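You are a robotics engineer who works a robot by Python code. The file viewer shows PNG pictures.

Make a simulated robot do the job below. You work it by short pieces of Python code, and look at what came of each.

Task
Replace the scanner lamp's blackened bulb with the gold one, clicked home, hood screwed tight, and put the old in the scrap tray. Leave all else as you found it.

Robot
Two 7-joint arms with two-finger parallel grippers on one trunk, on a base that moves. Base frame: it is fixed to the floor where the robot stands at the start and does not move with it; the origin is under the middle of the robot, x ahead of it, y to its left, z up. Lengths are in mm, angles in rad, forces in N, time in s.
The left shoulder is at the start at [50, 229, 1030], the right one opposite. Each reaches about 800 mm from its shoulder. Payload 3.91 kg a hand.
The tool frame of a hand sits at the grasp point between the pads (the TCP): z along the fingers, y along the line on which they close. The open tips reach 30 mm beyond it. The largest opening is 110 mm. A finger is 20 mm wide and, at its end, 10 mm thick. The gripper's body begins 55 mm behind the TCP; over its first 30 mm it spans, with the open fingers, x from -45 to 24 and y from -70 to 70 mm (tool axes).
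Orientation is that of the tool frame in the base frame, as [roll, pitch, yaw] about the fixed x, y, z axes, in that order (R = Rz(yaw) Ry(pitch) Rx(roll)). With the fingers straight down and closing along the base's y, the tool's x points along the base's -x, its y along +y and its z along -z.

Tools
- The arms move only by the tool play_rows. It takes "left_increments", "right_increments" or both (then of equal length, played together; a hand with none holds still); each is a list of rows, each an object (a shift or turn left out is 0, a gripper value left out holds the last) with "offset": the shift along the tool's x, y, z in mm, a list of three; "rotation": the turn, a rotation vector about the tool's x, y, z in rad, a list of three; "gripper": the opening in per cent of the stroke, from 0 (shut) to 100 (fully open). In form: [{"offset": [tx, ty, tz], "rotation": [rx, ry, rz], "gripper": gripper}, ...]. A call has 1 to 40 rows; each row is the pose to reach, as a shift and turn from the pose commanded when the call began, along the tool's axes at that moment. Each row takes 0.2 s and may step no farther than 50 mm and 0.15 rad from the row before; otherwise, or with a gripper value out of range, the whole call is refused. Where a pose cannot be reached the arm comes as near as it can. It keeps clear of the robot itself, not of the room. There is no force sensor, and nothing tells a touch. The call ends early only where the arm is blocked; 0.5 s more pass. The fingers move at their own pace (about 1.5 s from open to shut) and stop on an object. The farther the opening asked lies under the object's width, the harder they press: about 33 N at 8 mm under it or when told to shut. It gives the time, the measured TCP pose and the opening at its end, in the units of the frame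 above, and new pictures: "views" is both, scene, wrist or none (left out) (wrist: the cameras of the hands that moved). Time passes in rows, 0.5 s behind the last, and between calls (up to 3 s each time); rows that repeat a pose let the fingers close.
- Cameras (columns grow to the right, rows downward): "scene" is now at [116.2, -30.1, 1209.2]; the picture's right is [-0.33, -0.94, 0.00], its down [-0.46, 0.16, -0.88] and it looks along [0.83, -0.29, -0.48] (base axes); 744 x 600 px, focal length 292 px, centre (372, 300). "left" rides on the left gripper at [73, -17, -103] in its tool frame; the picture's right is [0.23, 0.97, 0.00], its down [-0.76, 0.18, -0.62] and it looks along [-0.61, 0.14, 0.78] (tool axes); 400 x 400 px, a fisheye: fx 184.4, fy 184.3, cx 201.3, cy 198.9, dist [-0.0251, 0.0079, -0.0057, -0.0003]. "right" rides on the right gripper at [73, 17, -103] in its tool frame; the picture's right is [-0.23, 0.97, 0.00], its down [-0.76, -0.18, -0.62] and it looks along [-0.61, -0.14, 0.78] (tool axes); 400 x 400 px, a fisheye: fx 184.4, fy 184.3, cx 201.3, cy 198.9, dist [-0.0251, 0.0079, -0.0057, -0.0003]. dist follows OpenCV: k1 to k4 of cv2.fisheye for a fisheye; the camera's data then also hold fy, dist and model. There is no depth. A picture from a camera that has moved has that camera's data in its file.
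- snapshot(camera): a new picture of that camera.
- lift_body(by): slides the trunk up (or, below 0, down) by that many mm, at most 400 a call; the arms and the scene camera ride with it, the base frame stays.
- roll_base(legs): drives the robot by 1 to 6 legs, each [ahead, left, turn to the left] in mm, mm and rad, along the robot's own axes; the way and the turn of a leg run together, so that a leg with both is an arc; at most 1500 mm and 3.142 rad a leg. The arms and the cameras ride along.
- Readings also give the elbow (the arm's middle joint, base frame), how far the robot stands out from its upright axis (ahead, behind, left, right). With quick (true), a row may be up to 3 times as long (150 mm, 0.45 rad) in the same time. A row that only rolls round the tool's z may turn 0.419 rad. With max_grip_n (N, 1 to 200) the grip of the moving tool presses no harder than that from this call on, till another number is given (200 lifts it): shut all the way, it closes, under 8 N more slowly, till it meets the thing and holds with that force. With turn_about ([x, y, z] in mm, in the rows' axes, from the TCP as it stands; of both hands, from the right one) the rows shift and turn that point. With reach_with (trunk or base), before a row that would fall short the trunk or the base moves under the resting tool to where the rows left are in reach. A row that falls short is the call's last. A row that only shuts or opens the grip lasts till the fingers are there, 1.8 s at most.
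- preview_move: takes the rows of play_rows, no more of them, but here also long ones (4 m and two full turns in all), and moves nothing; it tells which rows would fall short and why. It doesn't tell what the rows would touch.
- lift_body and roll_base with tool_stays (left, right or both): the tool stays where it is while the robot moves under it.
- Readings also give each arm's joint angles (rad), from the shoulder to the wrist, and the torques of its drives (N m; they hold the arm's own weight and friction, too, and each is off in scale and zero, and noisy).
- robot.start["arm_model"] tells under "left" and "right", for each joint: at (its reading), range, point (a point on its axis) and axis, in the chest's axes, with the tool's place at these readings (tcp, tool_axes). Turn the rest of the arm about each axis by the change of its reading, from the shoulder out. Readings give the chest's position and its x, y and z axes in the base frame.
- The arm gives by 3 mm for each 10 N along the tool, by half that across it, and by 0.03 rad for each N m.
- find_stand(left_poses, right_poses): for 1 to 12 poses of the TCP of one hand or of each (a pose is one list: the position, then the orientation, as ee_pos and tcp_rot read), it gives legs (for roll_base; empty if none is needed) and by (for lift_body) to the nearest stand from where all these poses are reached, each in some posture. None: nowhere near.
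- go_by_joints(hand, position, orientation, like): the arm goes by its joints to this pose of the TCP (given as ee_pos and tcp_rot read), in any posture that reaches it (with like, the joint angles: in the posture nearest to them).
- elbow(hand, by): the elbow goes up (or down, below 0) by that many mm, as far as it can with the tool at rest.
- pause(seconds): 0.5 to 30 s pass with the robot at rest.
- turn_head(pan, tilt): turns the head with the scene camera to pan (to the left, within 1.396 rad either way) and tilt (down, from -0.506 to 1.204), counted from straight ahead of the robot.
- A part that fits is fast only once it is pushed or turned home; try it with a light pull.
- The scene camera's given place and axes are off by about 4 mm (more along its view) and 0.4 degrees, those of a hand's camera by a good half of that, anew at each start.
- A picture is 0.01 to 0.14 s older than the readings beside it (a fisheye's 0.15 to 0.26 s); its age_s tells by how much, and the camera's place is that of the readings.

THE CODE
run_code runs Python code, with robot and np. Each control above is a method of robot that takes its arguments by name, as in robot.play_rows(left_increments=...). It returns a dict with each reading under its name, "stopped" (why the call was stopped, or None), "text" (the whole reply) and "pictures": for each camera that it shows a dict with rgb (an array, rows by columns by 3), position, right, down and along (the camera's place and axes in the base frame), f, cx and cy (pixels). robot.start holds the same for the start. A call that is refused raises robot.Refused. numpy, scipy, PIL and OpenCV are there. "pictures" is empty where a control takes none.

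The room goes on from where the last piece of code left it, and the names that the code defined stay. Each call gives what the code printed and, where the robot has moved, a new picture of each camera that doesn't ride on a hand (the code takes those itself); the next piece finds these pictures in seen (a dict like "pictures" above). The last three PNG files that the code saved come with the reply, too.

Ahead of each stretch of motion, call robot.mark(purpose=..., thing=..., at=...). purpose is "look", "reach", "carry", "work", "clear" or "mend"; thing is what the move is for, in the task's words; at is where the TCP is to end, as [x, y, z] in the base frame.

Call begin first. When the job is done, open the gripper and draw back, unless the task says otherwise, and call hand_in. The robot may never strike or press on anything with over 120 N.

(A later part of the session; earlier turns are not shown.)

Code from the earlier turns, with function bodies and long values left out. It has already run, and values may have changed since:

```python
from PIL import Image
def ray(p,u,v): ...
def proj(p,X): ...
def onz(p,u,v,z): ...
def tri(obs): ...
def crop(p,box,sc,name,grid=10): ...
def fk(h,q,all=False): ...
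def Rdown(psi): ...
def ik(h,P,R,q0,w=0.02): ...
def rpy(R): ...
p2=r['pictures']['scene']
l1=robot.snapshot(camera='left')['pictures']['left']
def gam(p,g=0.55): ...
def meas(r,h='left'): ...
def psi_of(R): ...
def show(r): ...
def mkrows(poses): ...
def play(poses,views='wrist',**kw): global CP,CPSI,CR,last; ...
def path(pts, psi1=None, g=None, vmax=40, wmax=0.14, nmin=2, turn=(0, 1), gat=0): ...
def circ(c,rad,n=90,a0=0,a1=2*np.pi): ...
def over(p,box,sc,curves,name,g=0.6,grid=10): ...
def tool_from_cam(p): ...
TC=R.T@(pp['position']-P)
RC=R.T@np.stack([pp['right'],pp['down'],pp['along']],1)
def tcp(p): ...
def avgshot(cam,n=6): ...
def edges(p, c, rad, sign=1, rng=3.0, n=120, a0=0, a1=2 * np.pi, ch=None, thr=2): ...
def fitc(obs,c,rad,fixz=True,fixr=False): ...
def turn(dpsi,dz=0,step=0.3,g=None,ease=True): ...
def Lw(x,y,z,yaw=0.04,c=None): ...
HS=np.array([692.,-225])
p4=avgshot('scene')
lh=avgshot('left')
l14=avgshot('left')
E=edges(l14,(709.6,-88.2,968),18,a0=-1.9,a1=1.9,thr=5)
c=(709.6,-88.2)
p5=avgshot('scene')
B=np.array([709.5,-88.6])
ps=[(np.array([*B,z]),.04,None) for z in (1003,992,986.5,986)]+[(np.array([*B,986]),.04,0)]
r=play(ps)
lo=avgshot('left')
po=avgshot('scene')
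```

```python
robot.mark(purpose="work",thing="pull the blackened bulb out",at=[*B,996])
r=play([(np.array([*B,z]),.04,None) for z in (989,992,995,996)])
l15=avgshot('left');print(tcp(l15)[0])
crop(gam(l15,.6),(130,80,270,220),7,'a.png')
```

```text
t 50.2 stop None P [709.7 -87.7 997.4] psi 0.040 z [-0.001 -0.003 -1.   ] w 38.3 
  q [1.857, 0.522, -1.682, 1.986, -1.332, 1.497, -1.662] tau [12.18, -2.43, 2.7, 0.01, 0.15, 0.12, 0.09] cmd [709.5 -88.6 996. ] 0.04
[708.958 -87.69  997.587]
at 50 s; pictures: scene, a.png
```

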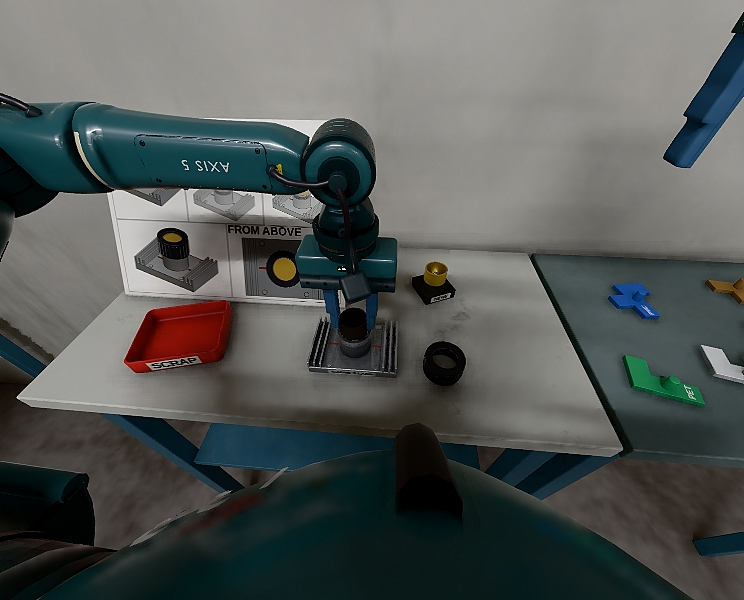

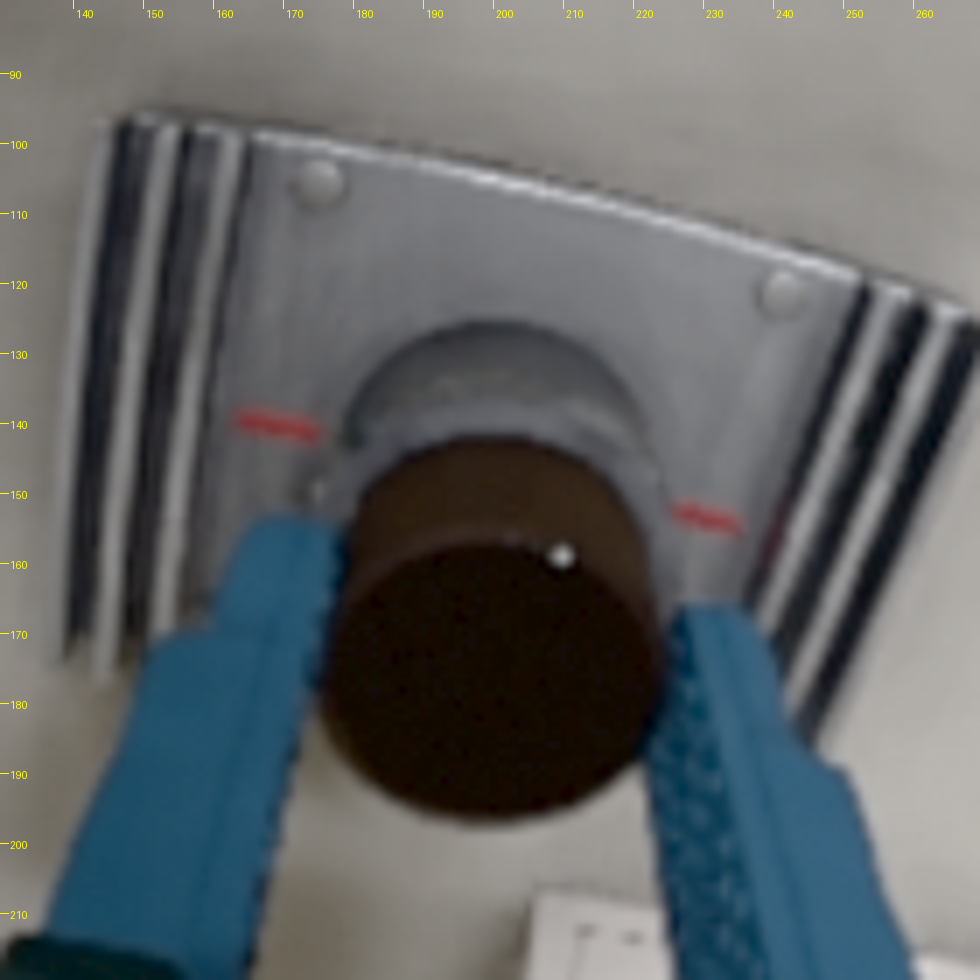

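```python
robot.mark(purpose="carry",thing="blackened bulb to the scrap tray",at=[701,183,1015])
ps=[(np.array(p,float),a,None) for p,a in [((709.5,-88.6,1008),.04),((709.5,-88.6,1028),.04),((709,-78,1046),.05),((708,-46,1054),.08),((707,-2,1054),.12),((705.5,44,1051),.17),((704,90,1046),.22),((702.5,132,1038),.26),((701.5,165,1028),.29),((701,180,1019),.3),((701,183,1015),.3)]]
print(robot.preview_move(left_increments=mkrows(ps))['text'])
r=play(ps)
l16=avgshot('left');print(tcp(l16)[0])
crop(gam(l16,.6),(80,40,320,260),5,'a.png',grid=20)
p6=avgshot('scene');crop(gam(p6),(100,240,240,380),8,'b.png');crop(gam(p6),(325,305,385,365),16,'c.png')
```

```text
every row is in reach
t 52.8 stop None P [ 703.2  185.1 1016. ] psi 0.300 z [-0.001  0.004 -1.   ] w 38.3 
  q [1.913, 1.337, -1.696, 2.063, -1.403, 1.719, -2.11] tau [7.98, -7.26, 2.37, 0.85, 0.05, -0.03, 0.18] cmd [ 701.  183. 1015.] 0.3
[ 701.782  183.681 1014.902]
at 53 s; pictures: scene, a.png, b.png, c.png
```

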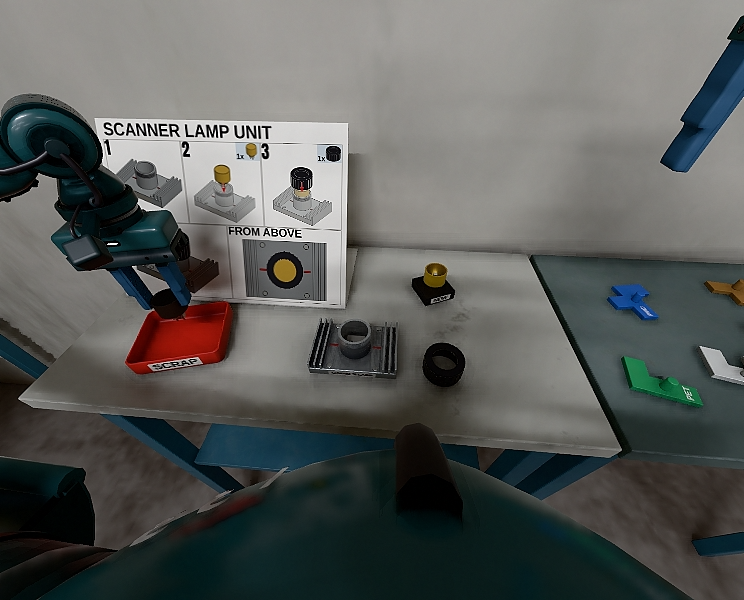

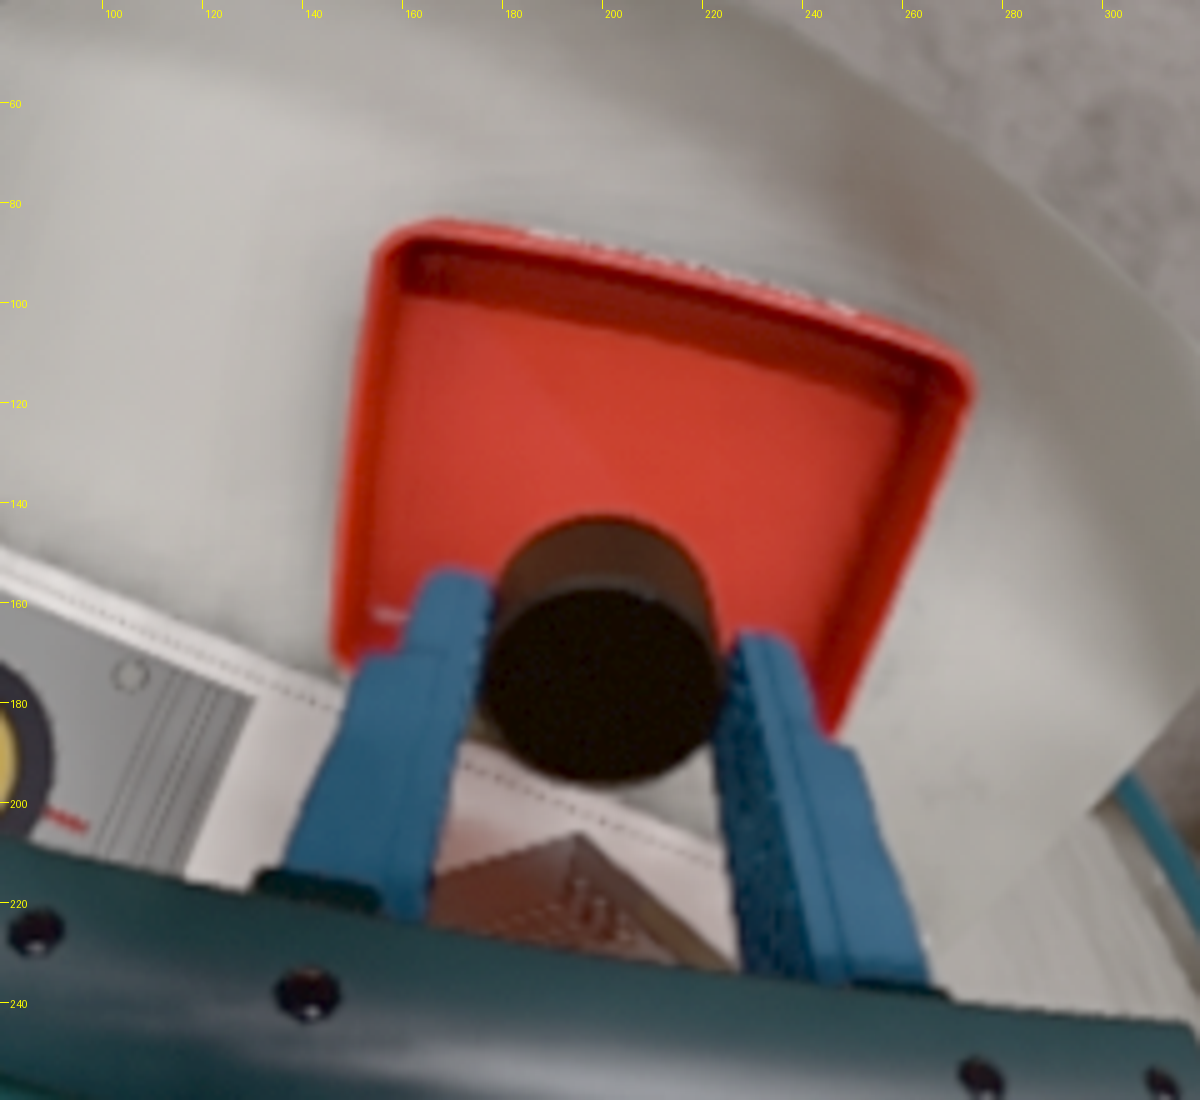

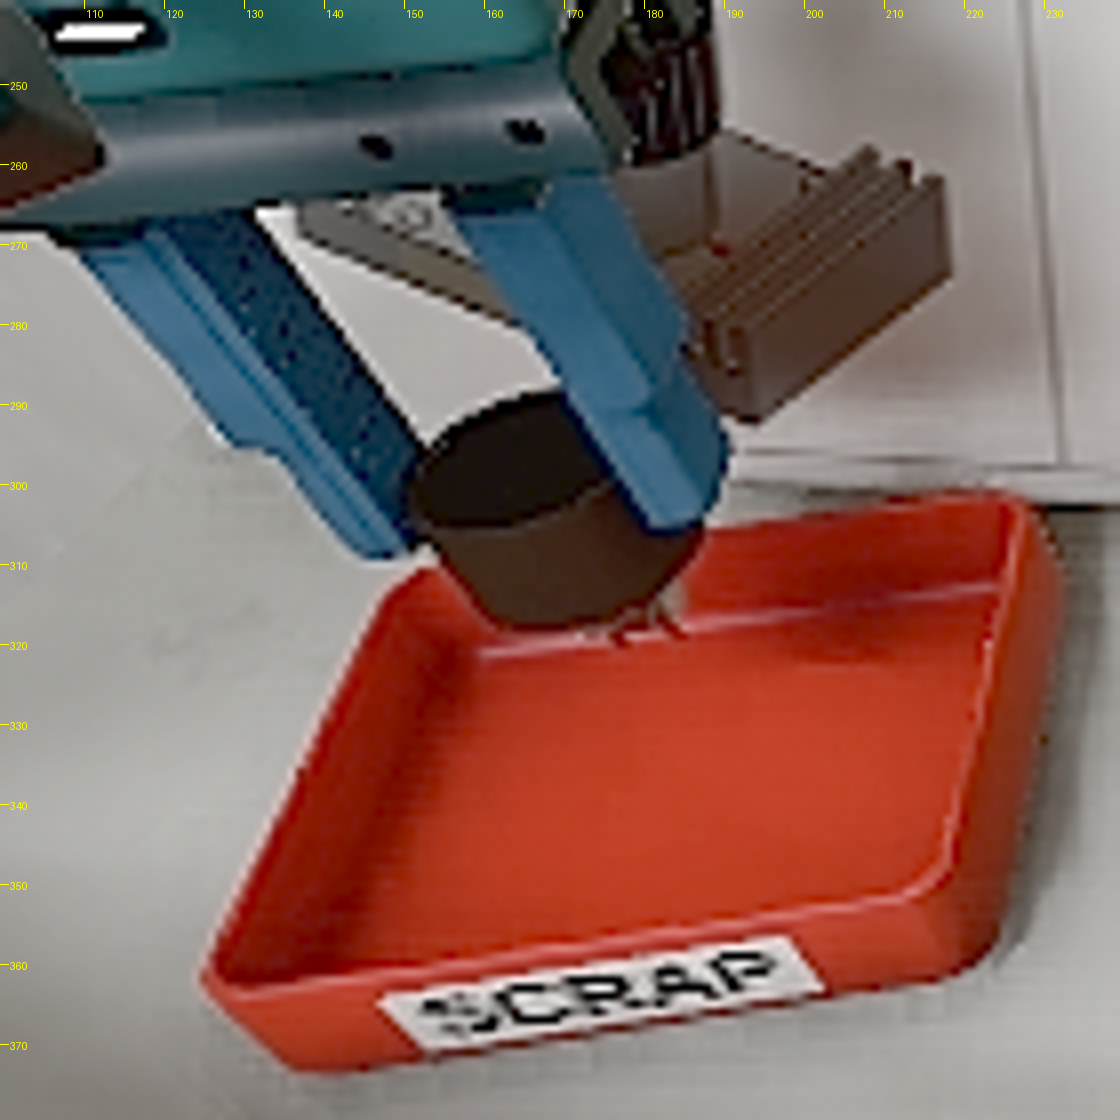

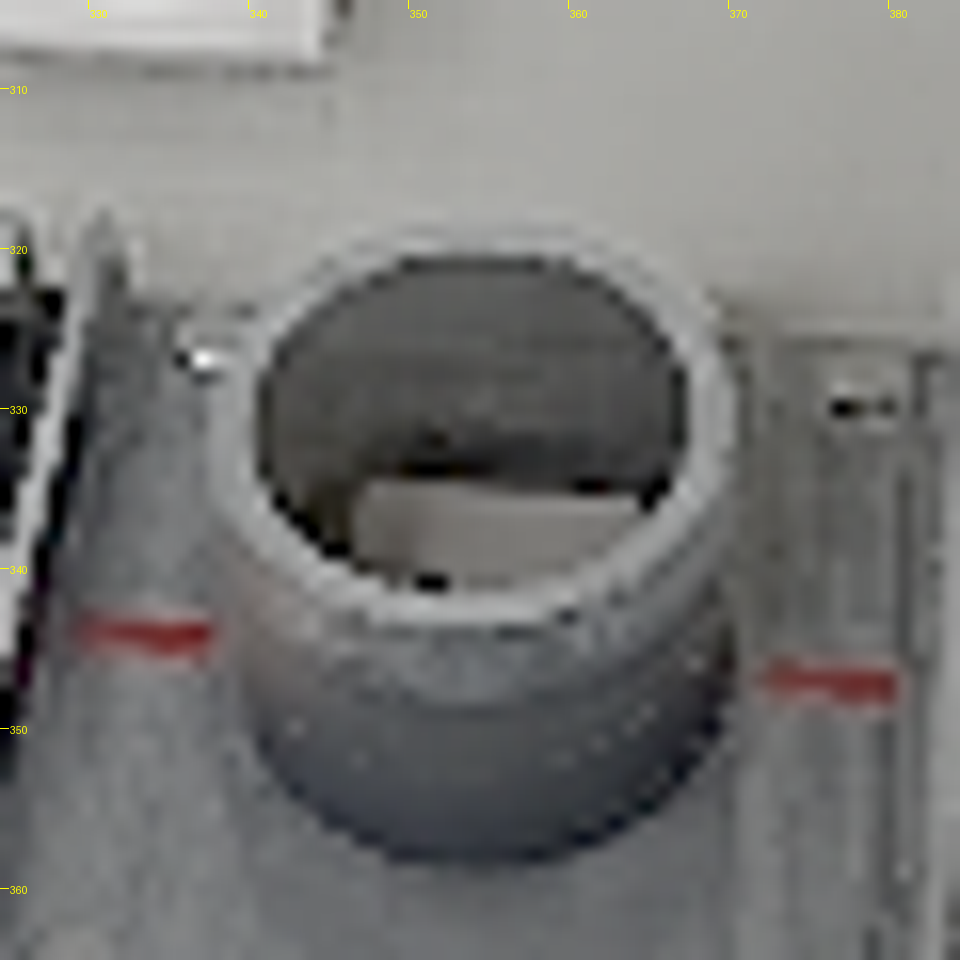

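```python
P=np.array([702.,184,1015.3]);R=Rdown(.3)
for d in (56,60,64,68):
    a=onz(p6,177.3,319.8,P[2]-d);b=onz(p6,184.8,318.5,P[2]-d)
    print(d,R.T@(a-P),R.T@(b-P))
over(p6,(140,280,200,330),20,[circ(P-[0,0,16],19.3),circ(P-[0,0,42],19.3),np.array([P+R@np.array([0,y,z]) for y in (-5,5) for z in (52,56,60,64)])],'a.png',g=.7)
```

```text
56 [ 9.261 -8.388 56.   ] [  8.495 -18.664  56.   ]
60 [ 5.147 -5.523 60.   ] [  4.372 -15.925  60.   ]
64 [ 1.032 -2.658 64.   ] [  0.248 -13.186  64.   ]
68 [-3.082  0.207 68.   ] [ -3.876 -10.448  68.   ]
at 53 s; pictures: a.png
```

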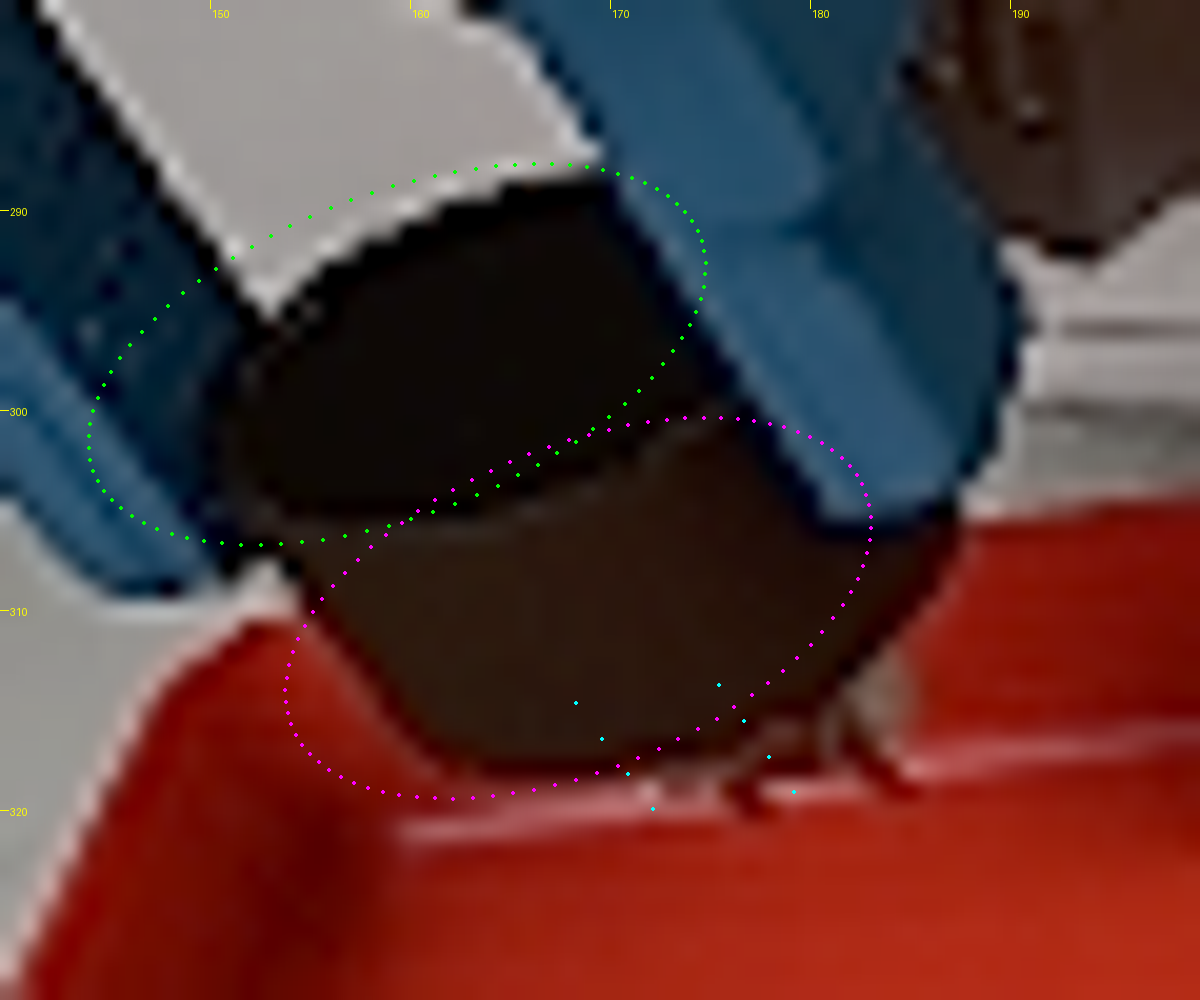

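```python
robot.mark(purpose="carry",thing="blackened bulb to the scrap tray",at=[701,183,971])
ps=[(np.array([701,183,z]),.3,None) for z in (1003,986,975,971)]+[(np.array([701,183,971]),.3,54)]
r=play(ps)
l17=avgshot('left')
crop(gam(l17,.6),(80,40,320,260),4,'a.png',grid=20)
robot.mark(purpose="reach",thing="gold bulb",at=[780,-100,1020])
ps=[(np.array(p,float),a,None) for p,a in [((701,183,985),.3),((702,172,1010),.3),((707,138,1025),.31),((717,94,1030),.33),((728,48,1030),.35),((740,2,1028),.37),((754,-42,1025),.39),((769,-78,1022),.41),((778,-96,1020),.42),((780,-100,1020),.42)]]
print(robot.preview_move(left_increments=mkrows(ps))['text'])
r=play(ps)
l18=avgshot('left');print(tcp(l18)[0])
crop(gam(l18,.7),(0,0,400,400),3,'b.png',grid=20)
```

```text
t 54.3 stop None P [700.9 182.8 971.6] psi 0.300 z [-0.003  0.004 -1.   ] w 59.5 
  q [1.822, 1.358, -1.737, 2.096, -1.487, 1.616, -2.107] tau [8.25, -6.42, 2.5, 0.96, 0.11, 0.09, 0.13] cmd [701. 183. 971.] 0.3
every row is in reach
t 56.7 stop None P [ 781.1  -99.5 1022.7] psi 0.425 z [-0.005  0.001 -1.   ] w 59.5 
  q [1.868, 0.412, -1.688, 1.656, -1.295, 1.553, -1.494] tau [12.92, -2.83, 2.77, 0.36, 0.02, -0.05, 0.17] cmd [ 780. -100. 1020.] 0.42
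[ 783.059 -100.609 1022.299]
at 57 s; pictures: scene, a.png, b.png
```

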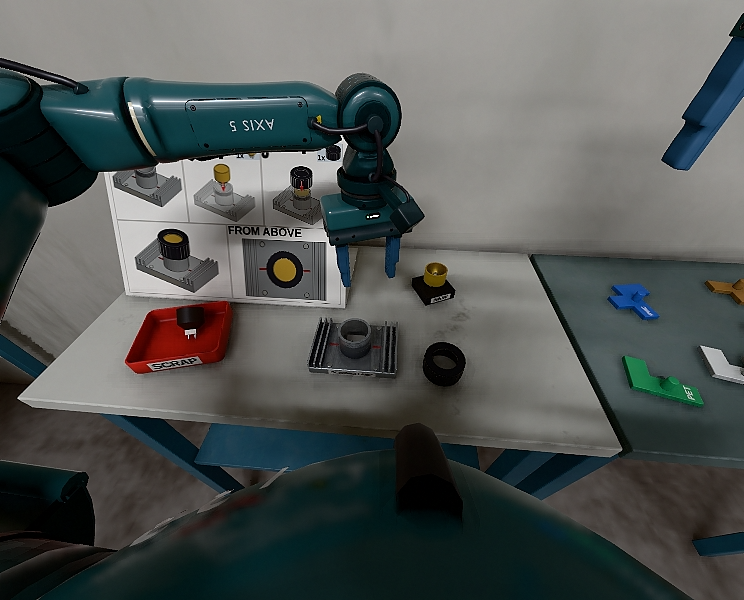

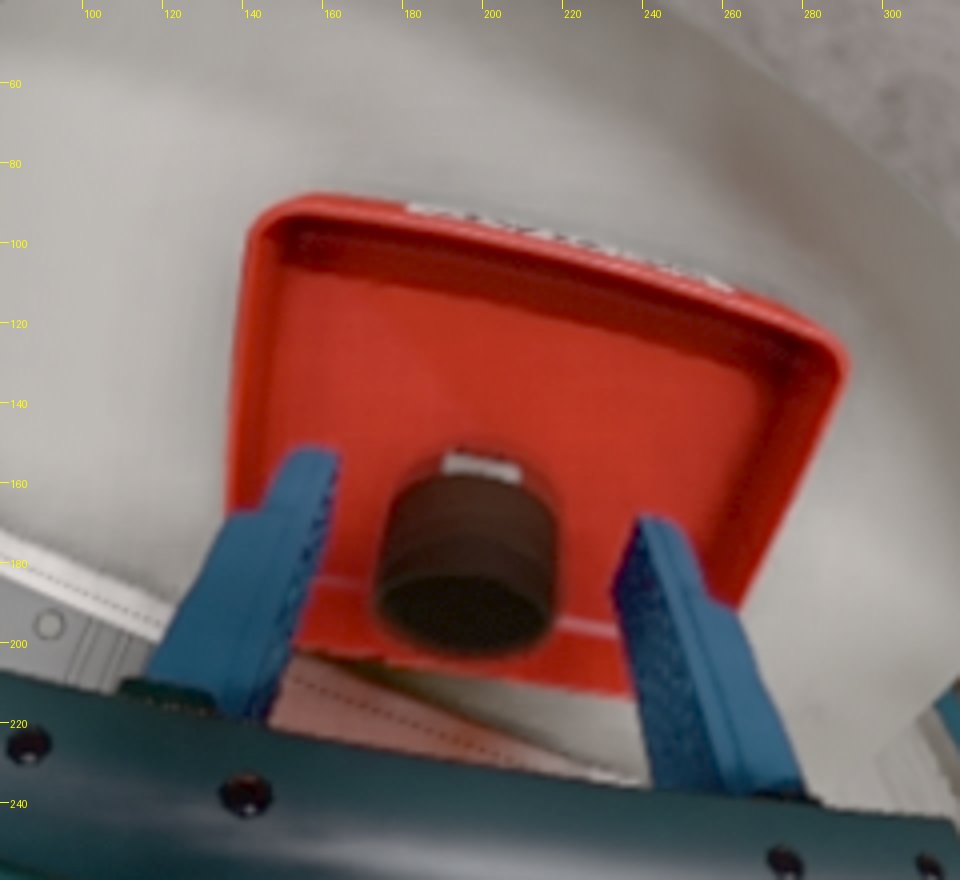

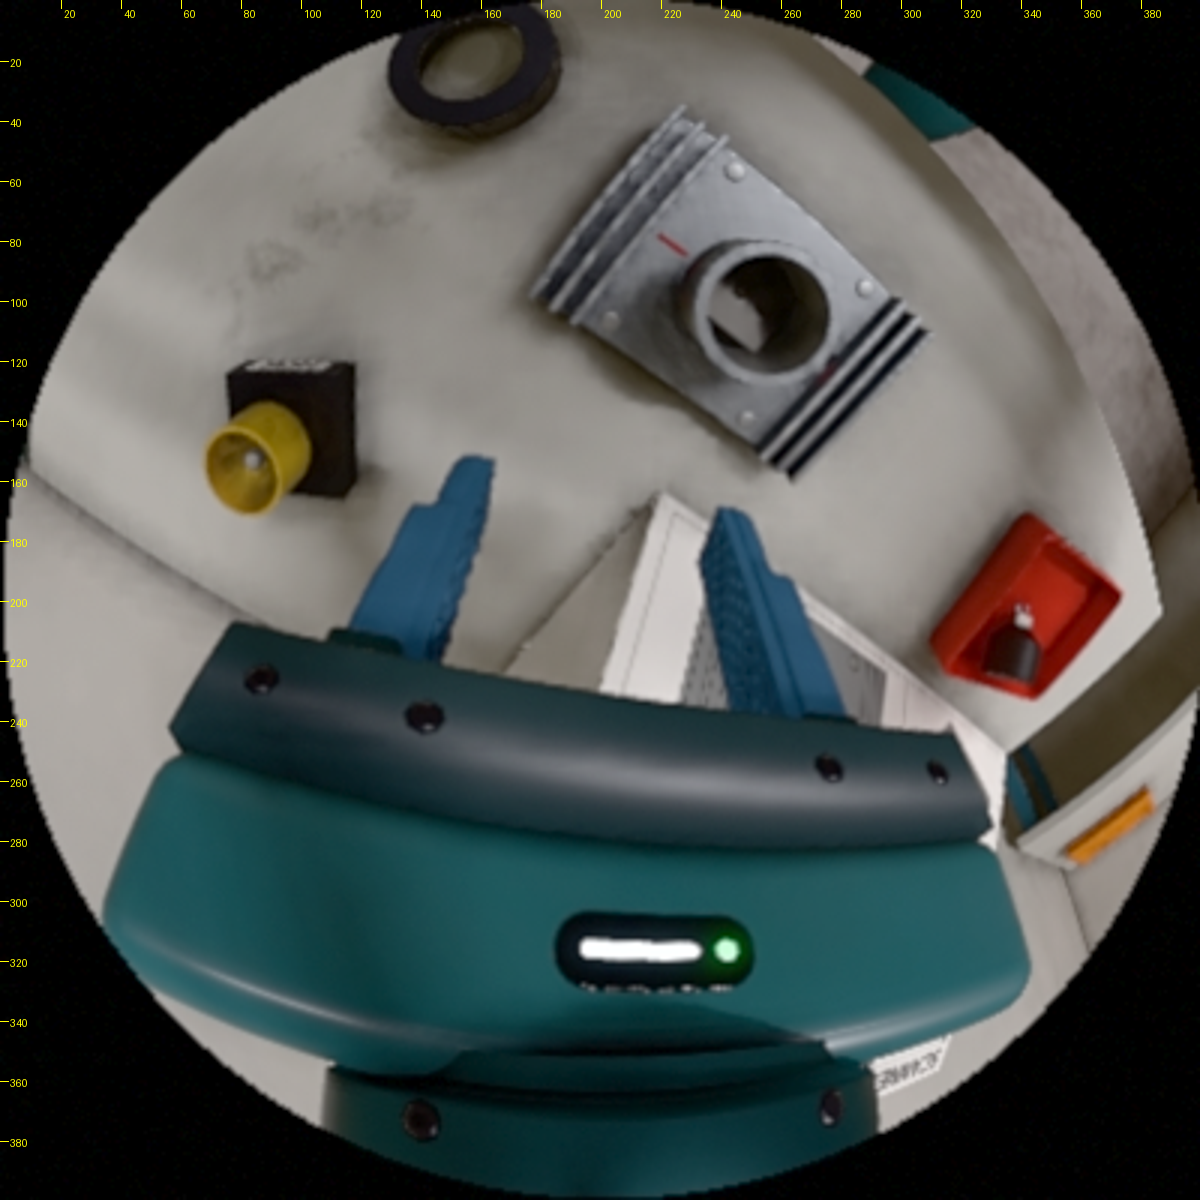

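```python
crop(gam(l18,.5),(215,65,295,140),14,'a.png')
crop(gam(l18,.5),(55,108,135,183),14,'b.png')
p7=avgshot('scene');crop(gam(p7,.6),(120,290,240,380),10,'c.png')
```

```text
at 57 s; pictures: a.png, b.png, c.png
```

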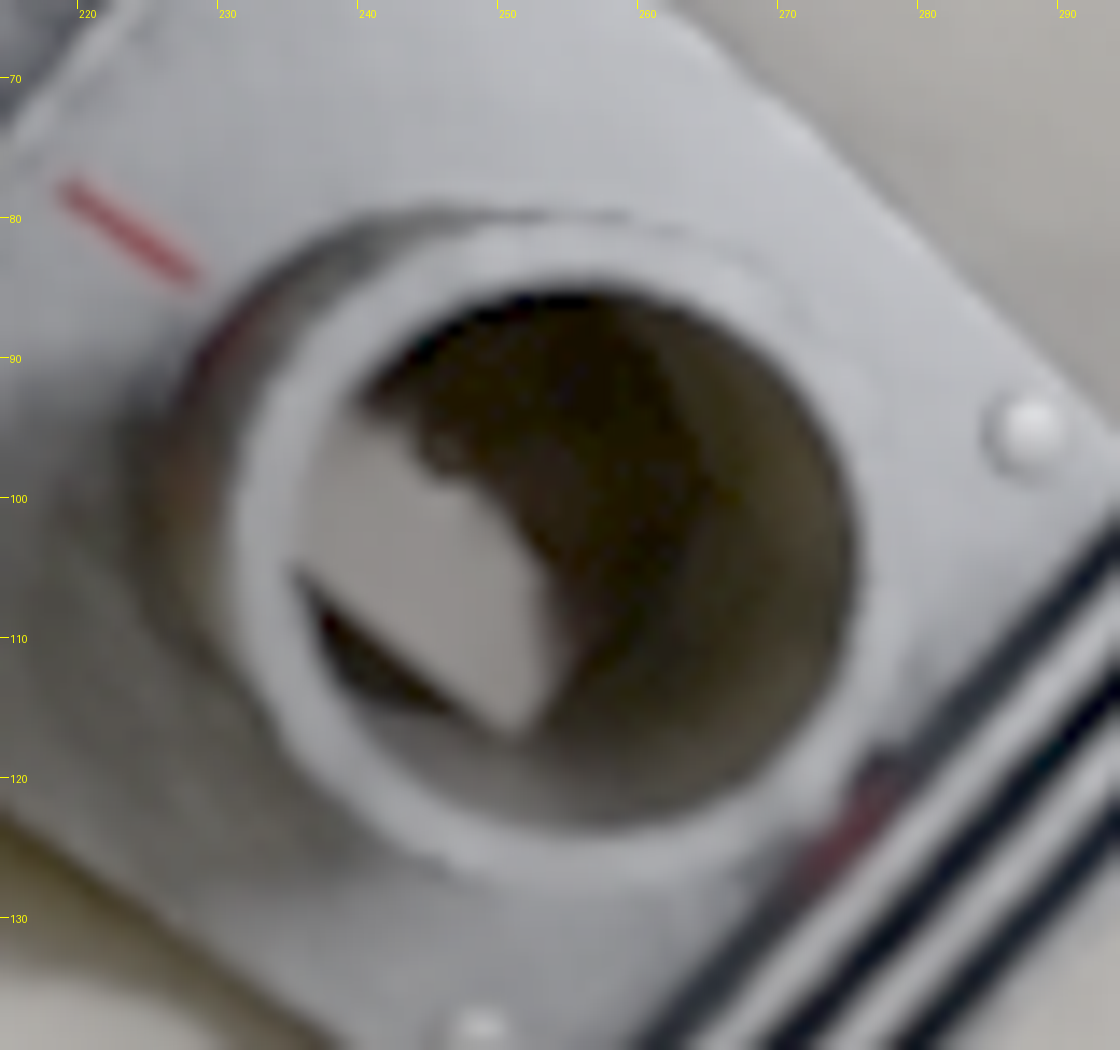

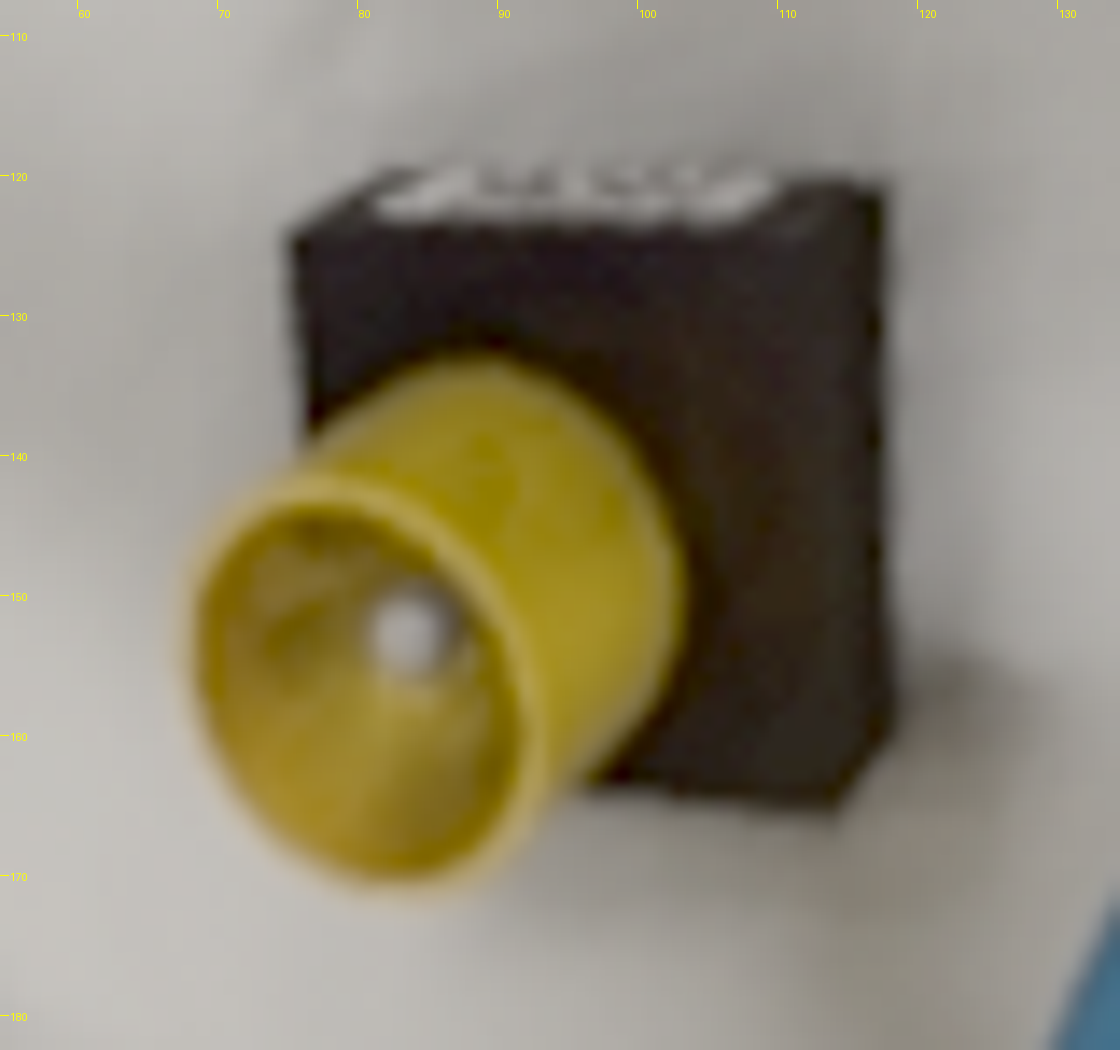

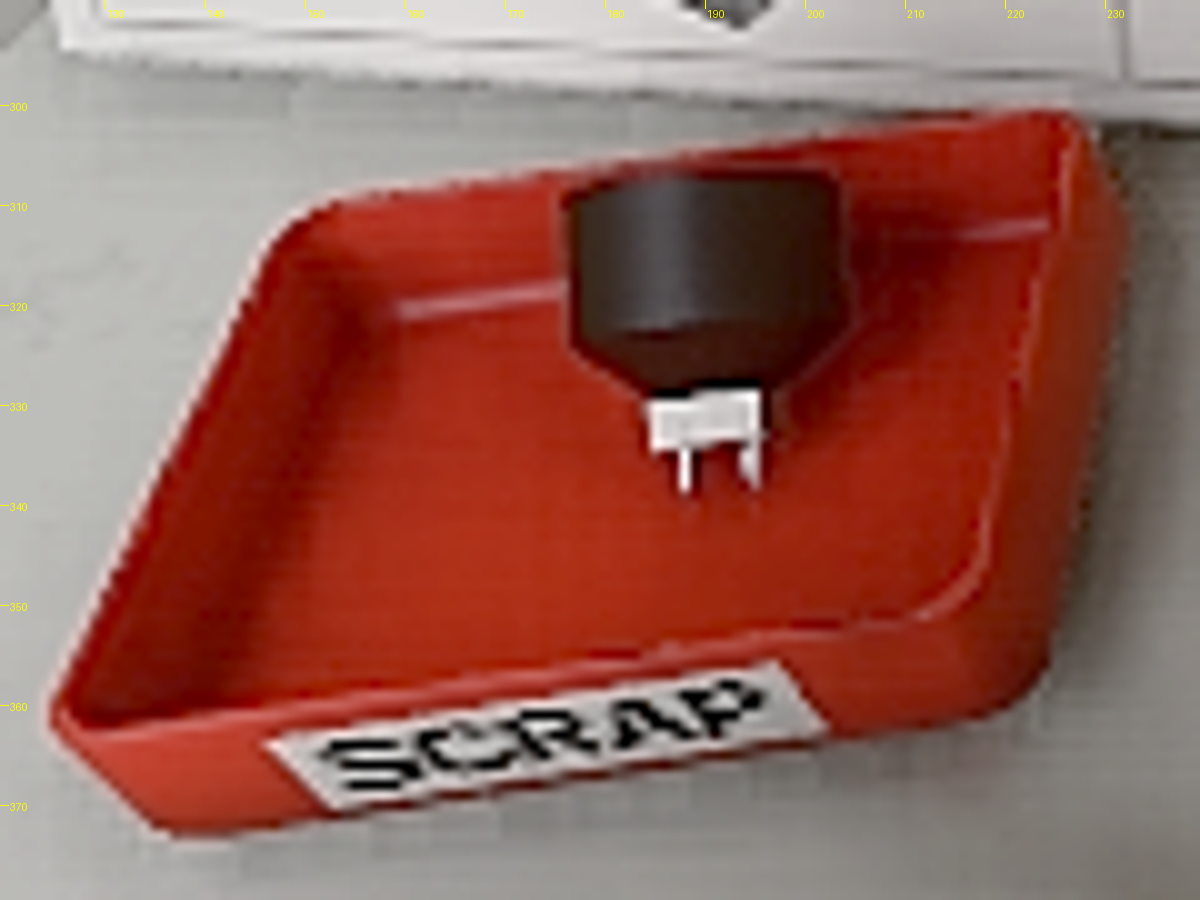

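```python
A=crop(gam(l18,.7),(320,192,356,232),20,None);B_=crop(gam(p7,.8),(172,305,208,345),20,None)
Image.fromarray(np.hstack([np.array(A),np.array(B_)])).save('a.png')
def yawof(a,b): d=np.array(a)-np.array(b);return np.arctan2(-d[0],d[1])
for z in (918,920):
    a=onz(l18,75,124,z);b=onz(l18,112.5,124.5,z);c=onz(l18,114.3,165.5,z);print(a,b,c,yawof(b,a),yawof(c,b)+np.pi/2)
a=onz(l18,82,119.5,902.3);b=onz(l18,118,120.5,902.3);c=onz(l18,118.3,160,902.3);print(a,b,c,yawof(b,a),yawof(c,b)+np.pi/2)
print(tri([(l18,80.3,156.3),(l1,108.8,112)]),tri([(l18,80.3,156.3),(p2,435.7,267.9)]))
print('hole',[onz(l18,246.5,96.5,z) for z in (925,930,935)])
E=edges(l18,(709.6,-88.2,953),19.8,thr=4,rng=5);print([fitc([(l18,E)],(709.6,-88.2,z),19.8) for z in (950,953,956)])
print([ (onz(l18,235.5,105,z),onz(l18,251,117.5,z),yawof(onz(l18,251,117.5,z),onz(l18,235.5,105,z))) for z in (930,)])
```

```text
[ 855.609 -256.409  918.   ] [ 828.193 -202.981  918.   ] [ 880.588 -175.885  918.   ] 0.4740889023574087 0.4772719656977711
[ 854.346 -255.35   920.   ] [ 827.193 -202.434  920.   ] [ 879.086 -175.597  920.   ] 0.47408890235740647 0.4772719656977724
[ 853.24  -255.475  902.3  ] [ 826.952 -202.671  902.3  ] [ 880.181 -176.235  902.3  ] 0.46190545202577105 0.4609648250722409
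(array([ 866.011, -215.588,  956.531]), [array([-0.2, -0. ]), array([ 0.1, -0. ])]) (array([ 859.024, -211.705,  964.278]), [array([ 0.4, -0.1]), array([ 0.2, -0.2])])
hole [array([709.851, -95.296, 925.   ]), array([710.197, -96.551, 930.   ]), array([710.543, -97.805, 935.   ])]
[(array([710.87, -88.73, 950.  ,  20.74]), 0.08, 120), (array([711.09, -89.7 , 953.  ,  20.38]), 0.08, 120), (array([711.31, -90.67, 956.  ,  20.03]), 0.07, 120)]
[(array([725.386, -99.098, 930.   ]), array([724.647, -76.859, 930.   ]), np.float64(0.033189409130933635))]
at 57 s; pictures: a.png
```

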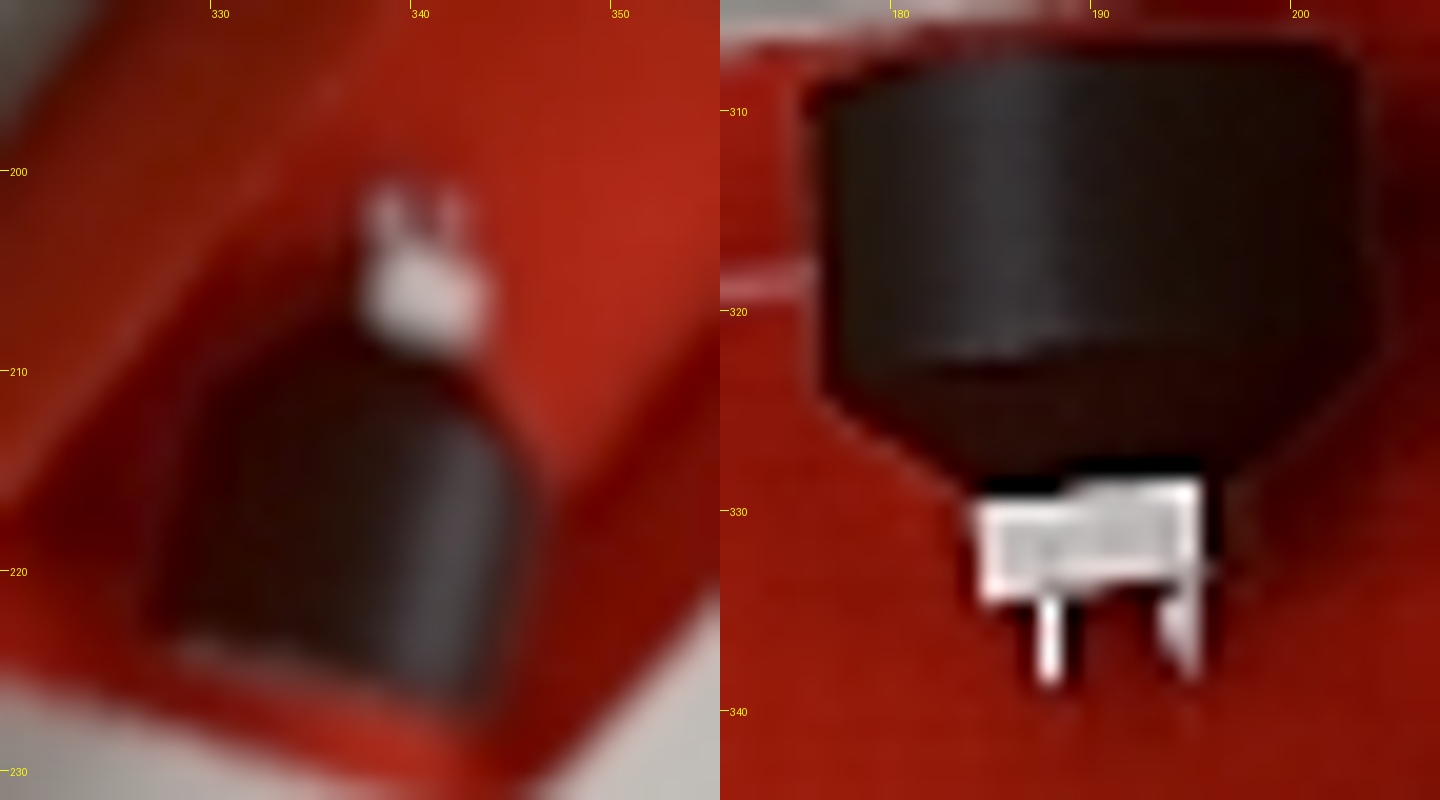

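```python
robot.mark(purpose="reach",thing="gold bulb",at=[865,-214.5,997])
ps=[(np.array(p,float),a,None) for p,a in [((788,-111,1020),.425),((808,-138,1018),.44),((832,-170,1014),.455),((853,-198,1007),.465),((863,-212,1000),.47),((865,-214.5,997.3),.47),((865,-214.5,997),.47)]]
r=play(ps)
l19=avgshot('left');print(tcp(l19)[0])
crop(gam(l19,.6),(140,95,260,215),10,'a.png')
```

```text
t 58.4 stop None P [ 863.7 -212.1  999.3] psi 0.468 z [ 0.     0.004 -1.   ] w 59.5 
  q [1.763, -0.068, -1.702, 0.949, -1.333, 1.569, -1.67] tau [15.08, -1.51, 1.78, 0.41, 0.02, -0.06, 0.13] cmd [ 865.  -214.5  997. ] 0.47
[ 864.599 -212.353  997.942]
at 58 s; pictures: scene, a.png
```

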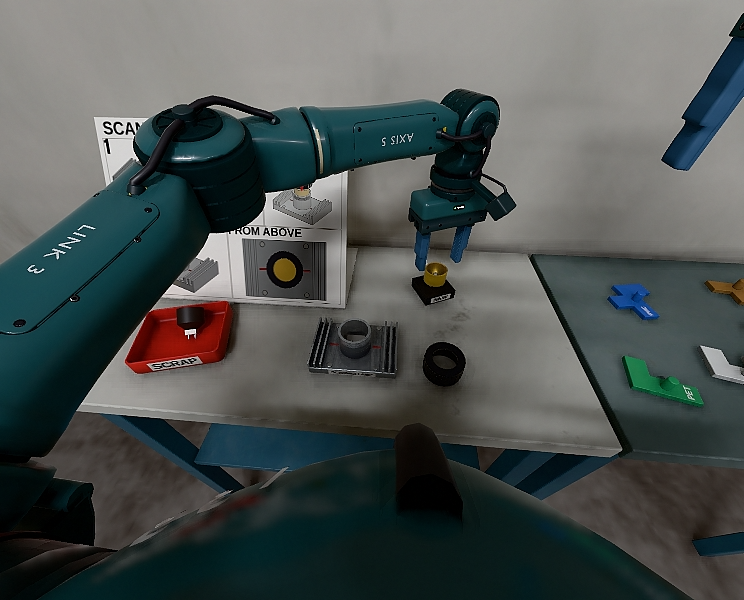

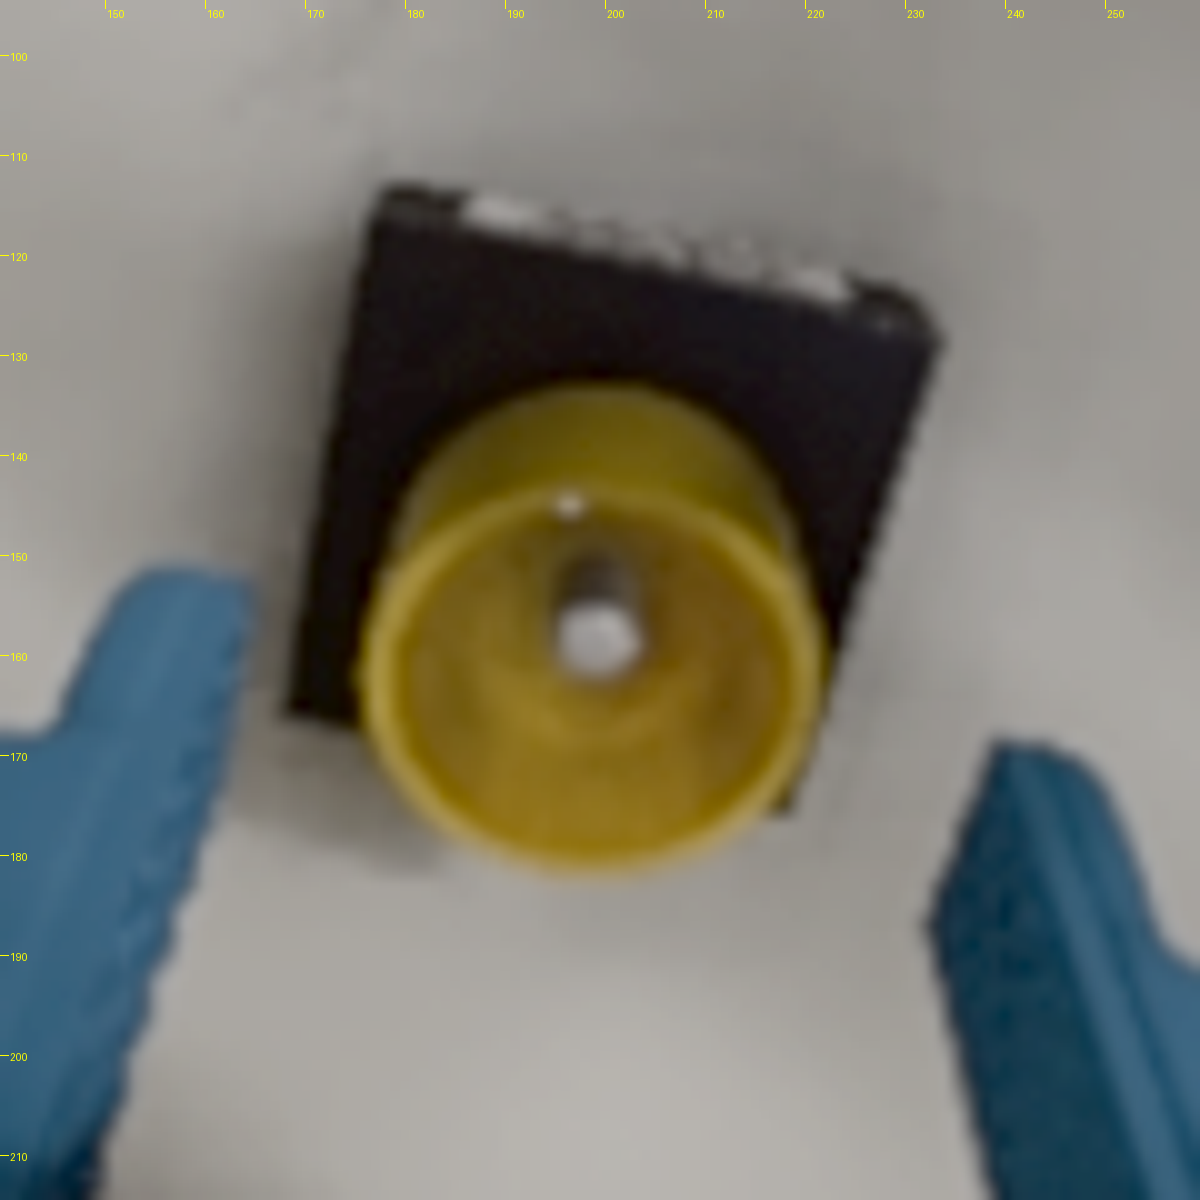

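```python
def incam(p):
    # the picture with the camera's place given in the tool frame, z flipped up (x,y,z)->(-x,y,-z)
    q=dict(p);F=np.diag([-1.,1,-1]);q['position']=F@TC;M=F@RC;q['right'],q['down'],q['along']=M[:,0],M[:,1],M[:,2];return q
yel=(-.5,-.5,1.)
q=incam(l19)
E=edges(q,(0,-2,-41),19.6,thr=3,rng=3,ch=yel,a0=-1.3,a1=1.3)
E2_=edges(q,(0,-2,-41),19.6,thr=3,rng=3,ch=(-.5,-.5,0),a0=1.3,a1=2*np.pi-1.3)
EE=np.vstack([E,E2_])
for z in (-38,-40,-41,-42,-44): print(z,fitc([(q,EE)],(0,0,z),19.6))
qo=incam(l16);Eo=edges(qo,(0,-.5,-16),19.3,thr=3,rng=3,a0=-1.2,a1=1.2)
Eo2=edges(qo,(0,-.5,-16),19.3,thr=.5,rng=2,sign=0,a0=2.2,a1=4.1)
for z in (-14,-16,-18): print('old',z,fitc([(qo,Eo)],(0,0,z),19.3))
for z in (918,920):
    a=onz(l19,176,116.5,z);b=onz(l19,233.8,128.3,z);c=onz(l19,218.7,176,z);d=onz(l19,167.7,166,z);print(a,b,c,d,(a+b+c+d)/4,yawof(b,a),yawof(c,b)+np.pi/2,yawof(d,a)+np.pi/2)
over(q,(140,95,260,215),10,[circ((0.5,-2.3,-41),19.6),circ((0.5,-2.3,-67),19.6)],'a.png')
```

```text
-38 (array([ -0.4 ,  -2.27, -38.6 ,  19.68]), 0.15, 240)
-40 (array([  0.63,  -2.06, -40.04,  19.96]), 0.15, 240)
-41 (array([  1.14,  -1.96, -41.01,  20.1 ]), 0.16, 240)
-42 (array([  1.66,  -1.85, -42.18,  20.24]), 0.16, 240)
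-44 (array([  2.69,  -1.64, -38.18,  20.51]), 0.16, 240)
old -14 (array([ -0.96,  -1.42, -14.  ,  19.25]), 0.11, 114)
old -16 (array([  0.27,  -1.16, -16.  ,  19.57]), 0.12, 114)
old -18 (array([  1.5,  -0.9, -18. ,  19.9]), 0.12, 114)
[ 854.745 -252.972  918.   ] [ 826.676 -199.908  918.   ] [ 880.046 -172.27   918.   ] [ 907.094 -226.158  918.   ] [ 867.14  -212.827  918.   ] 0.48653749997024404 0.4778347266028451 0.47337205395983184
[ 854.225 -253.056  920.   ] [ 826.462 -200.569  920.   ] [ 879.252 -173.231  920.   ] [ 906.006 -226.533  920.   ] [ 866.486 -213.347  920.   ] 0.4865374999702432 0.4778347266028453 0.47337205395983206
at 58 s; pictures: a.png
```

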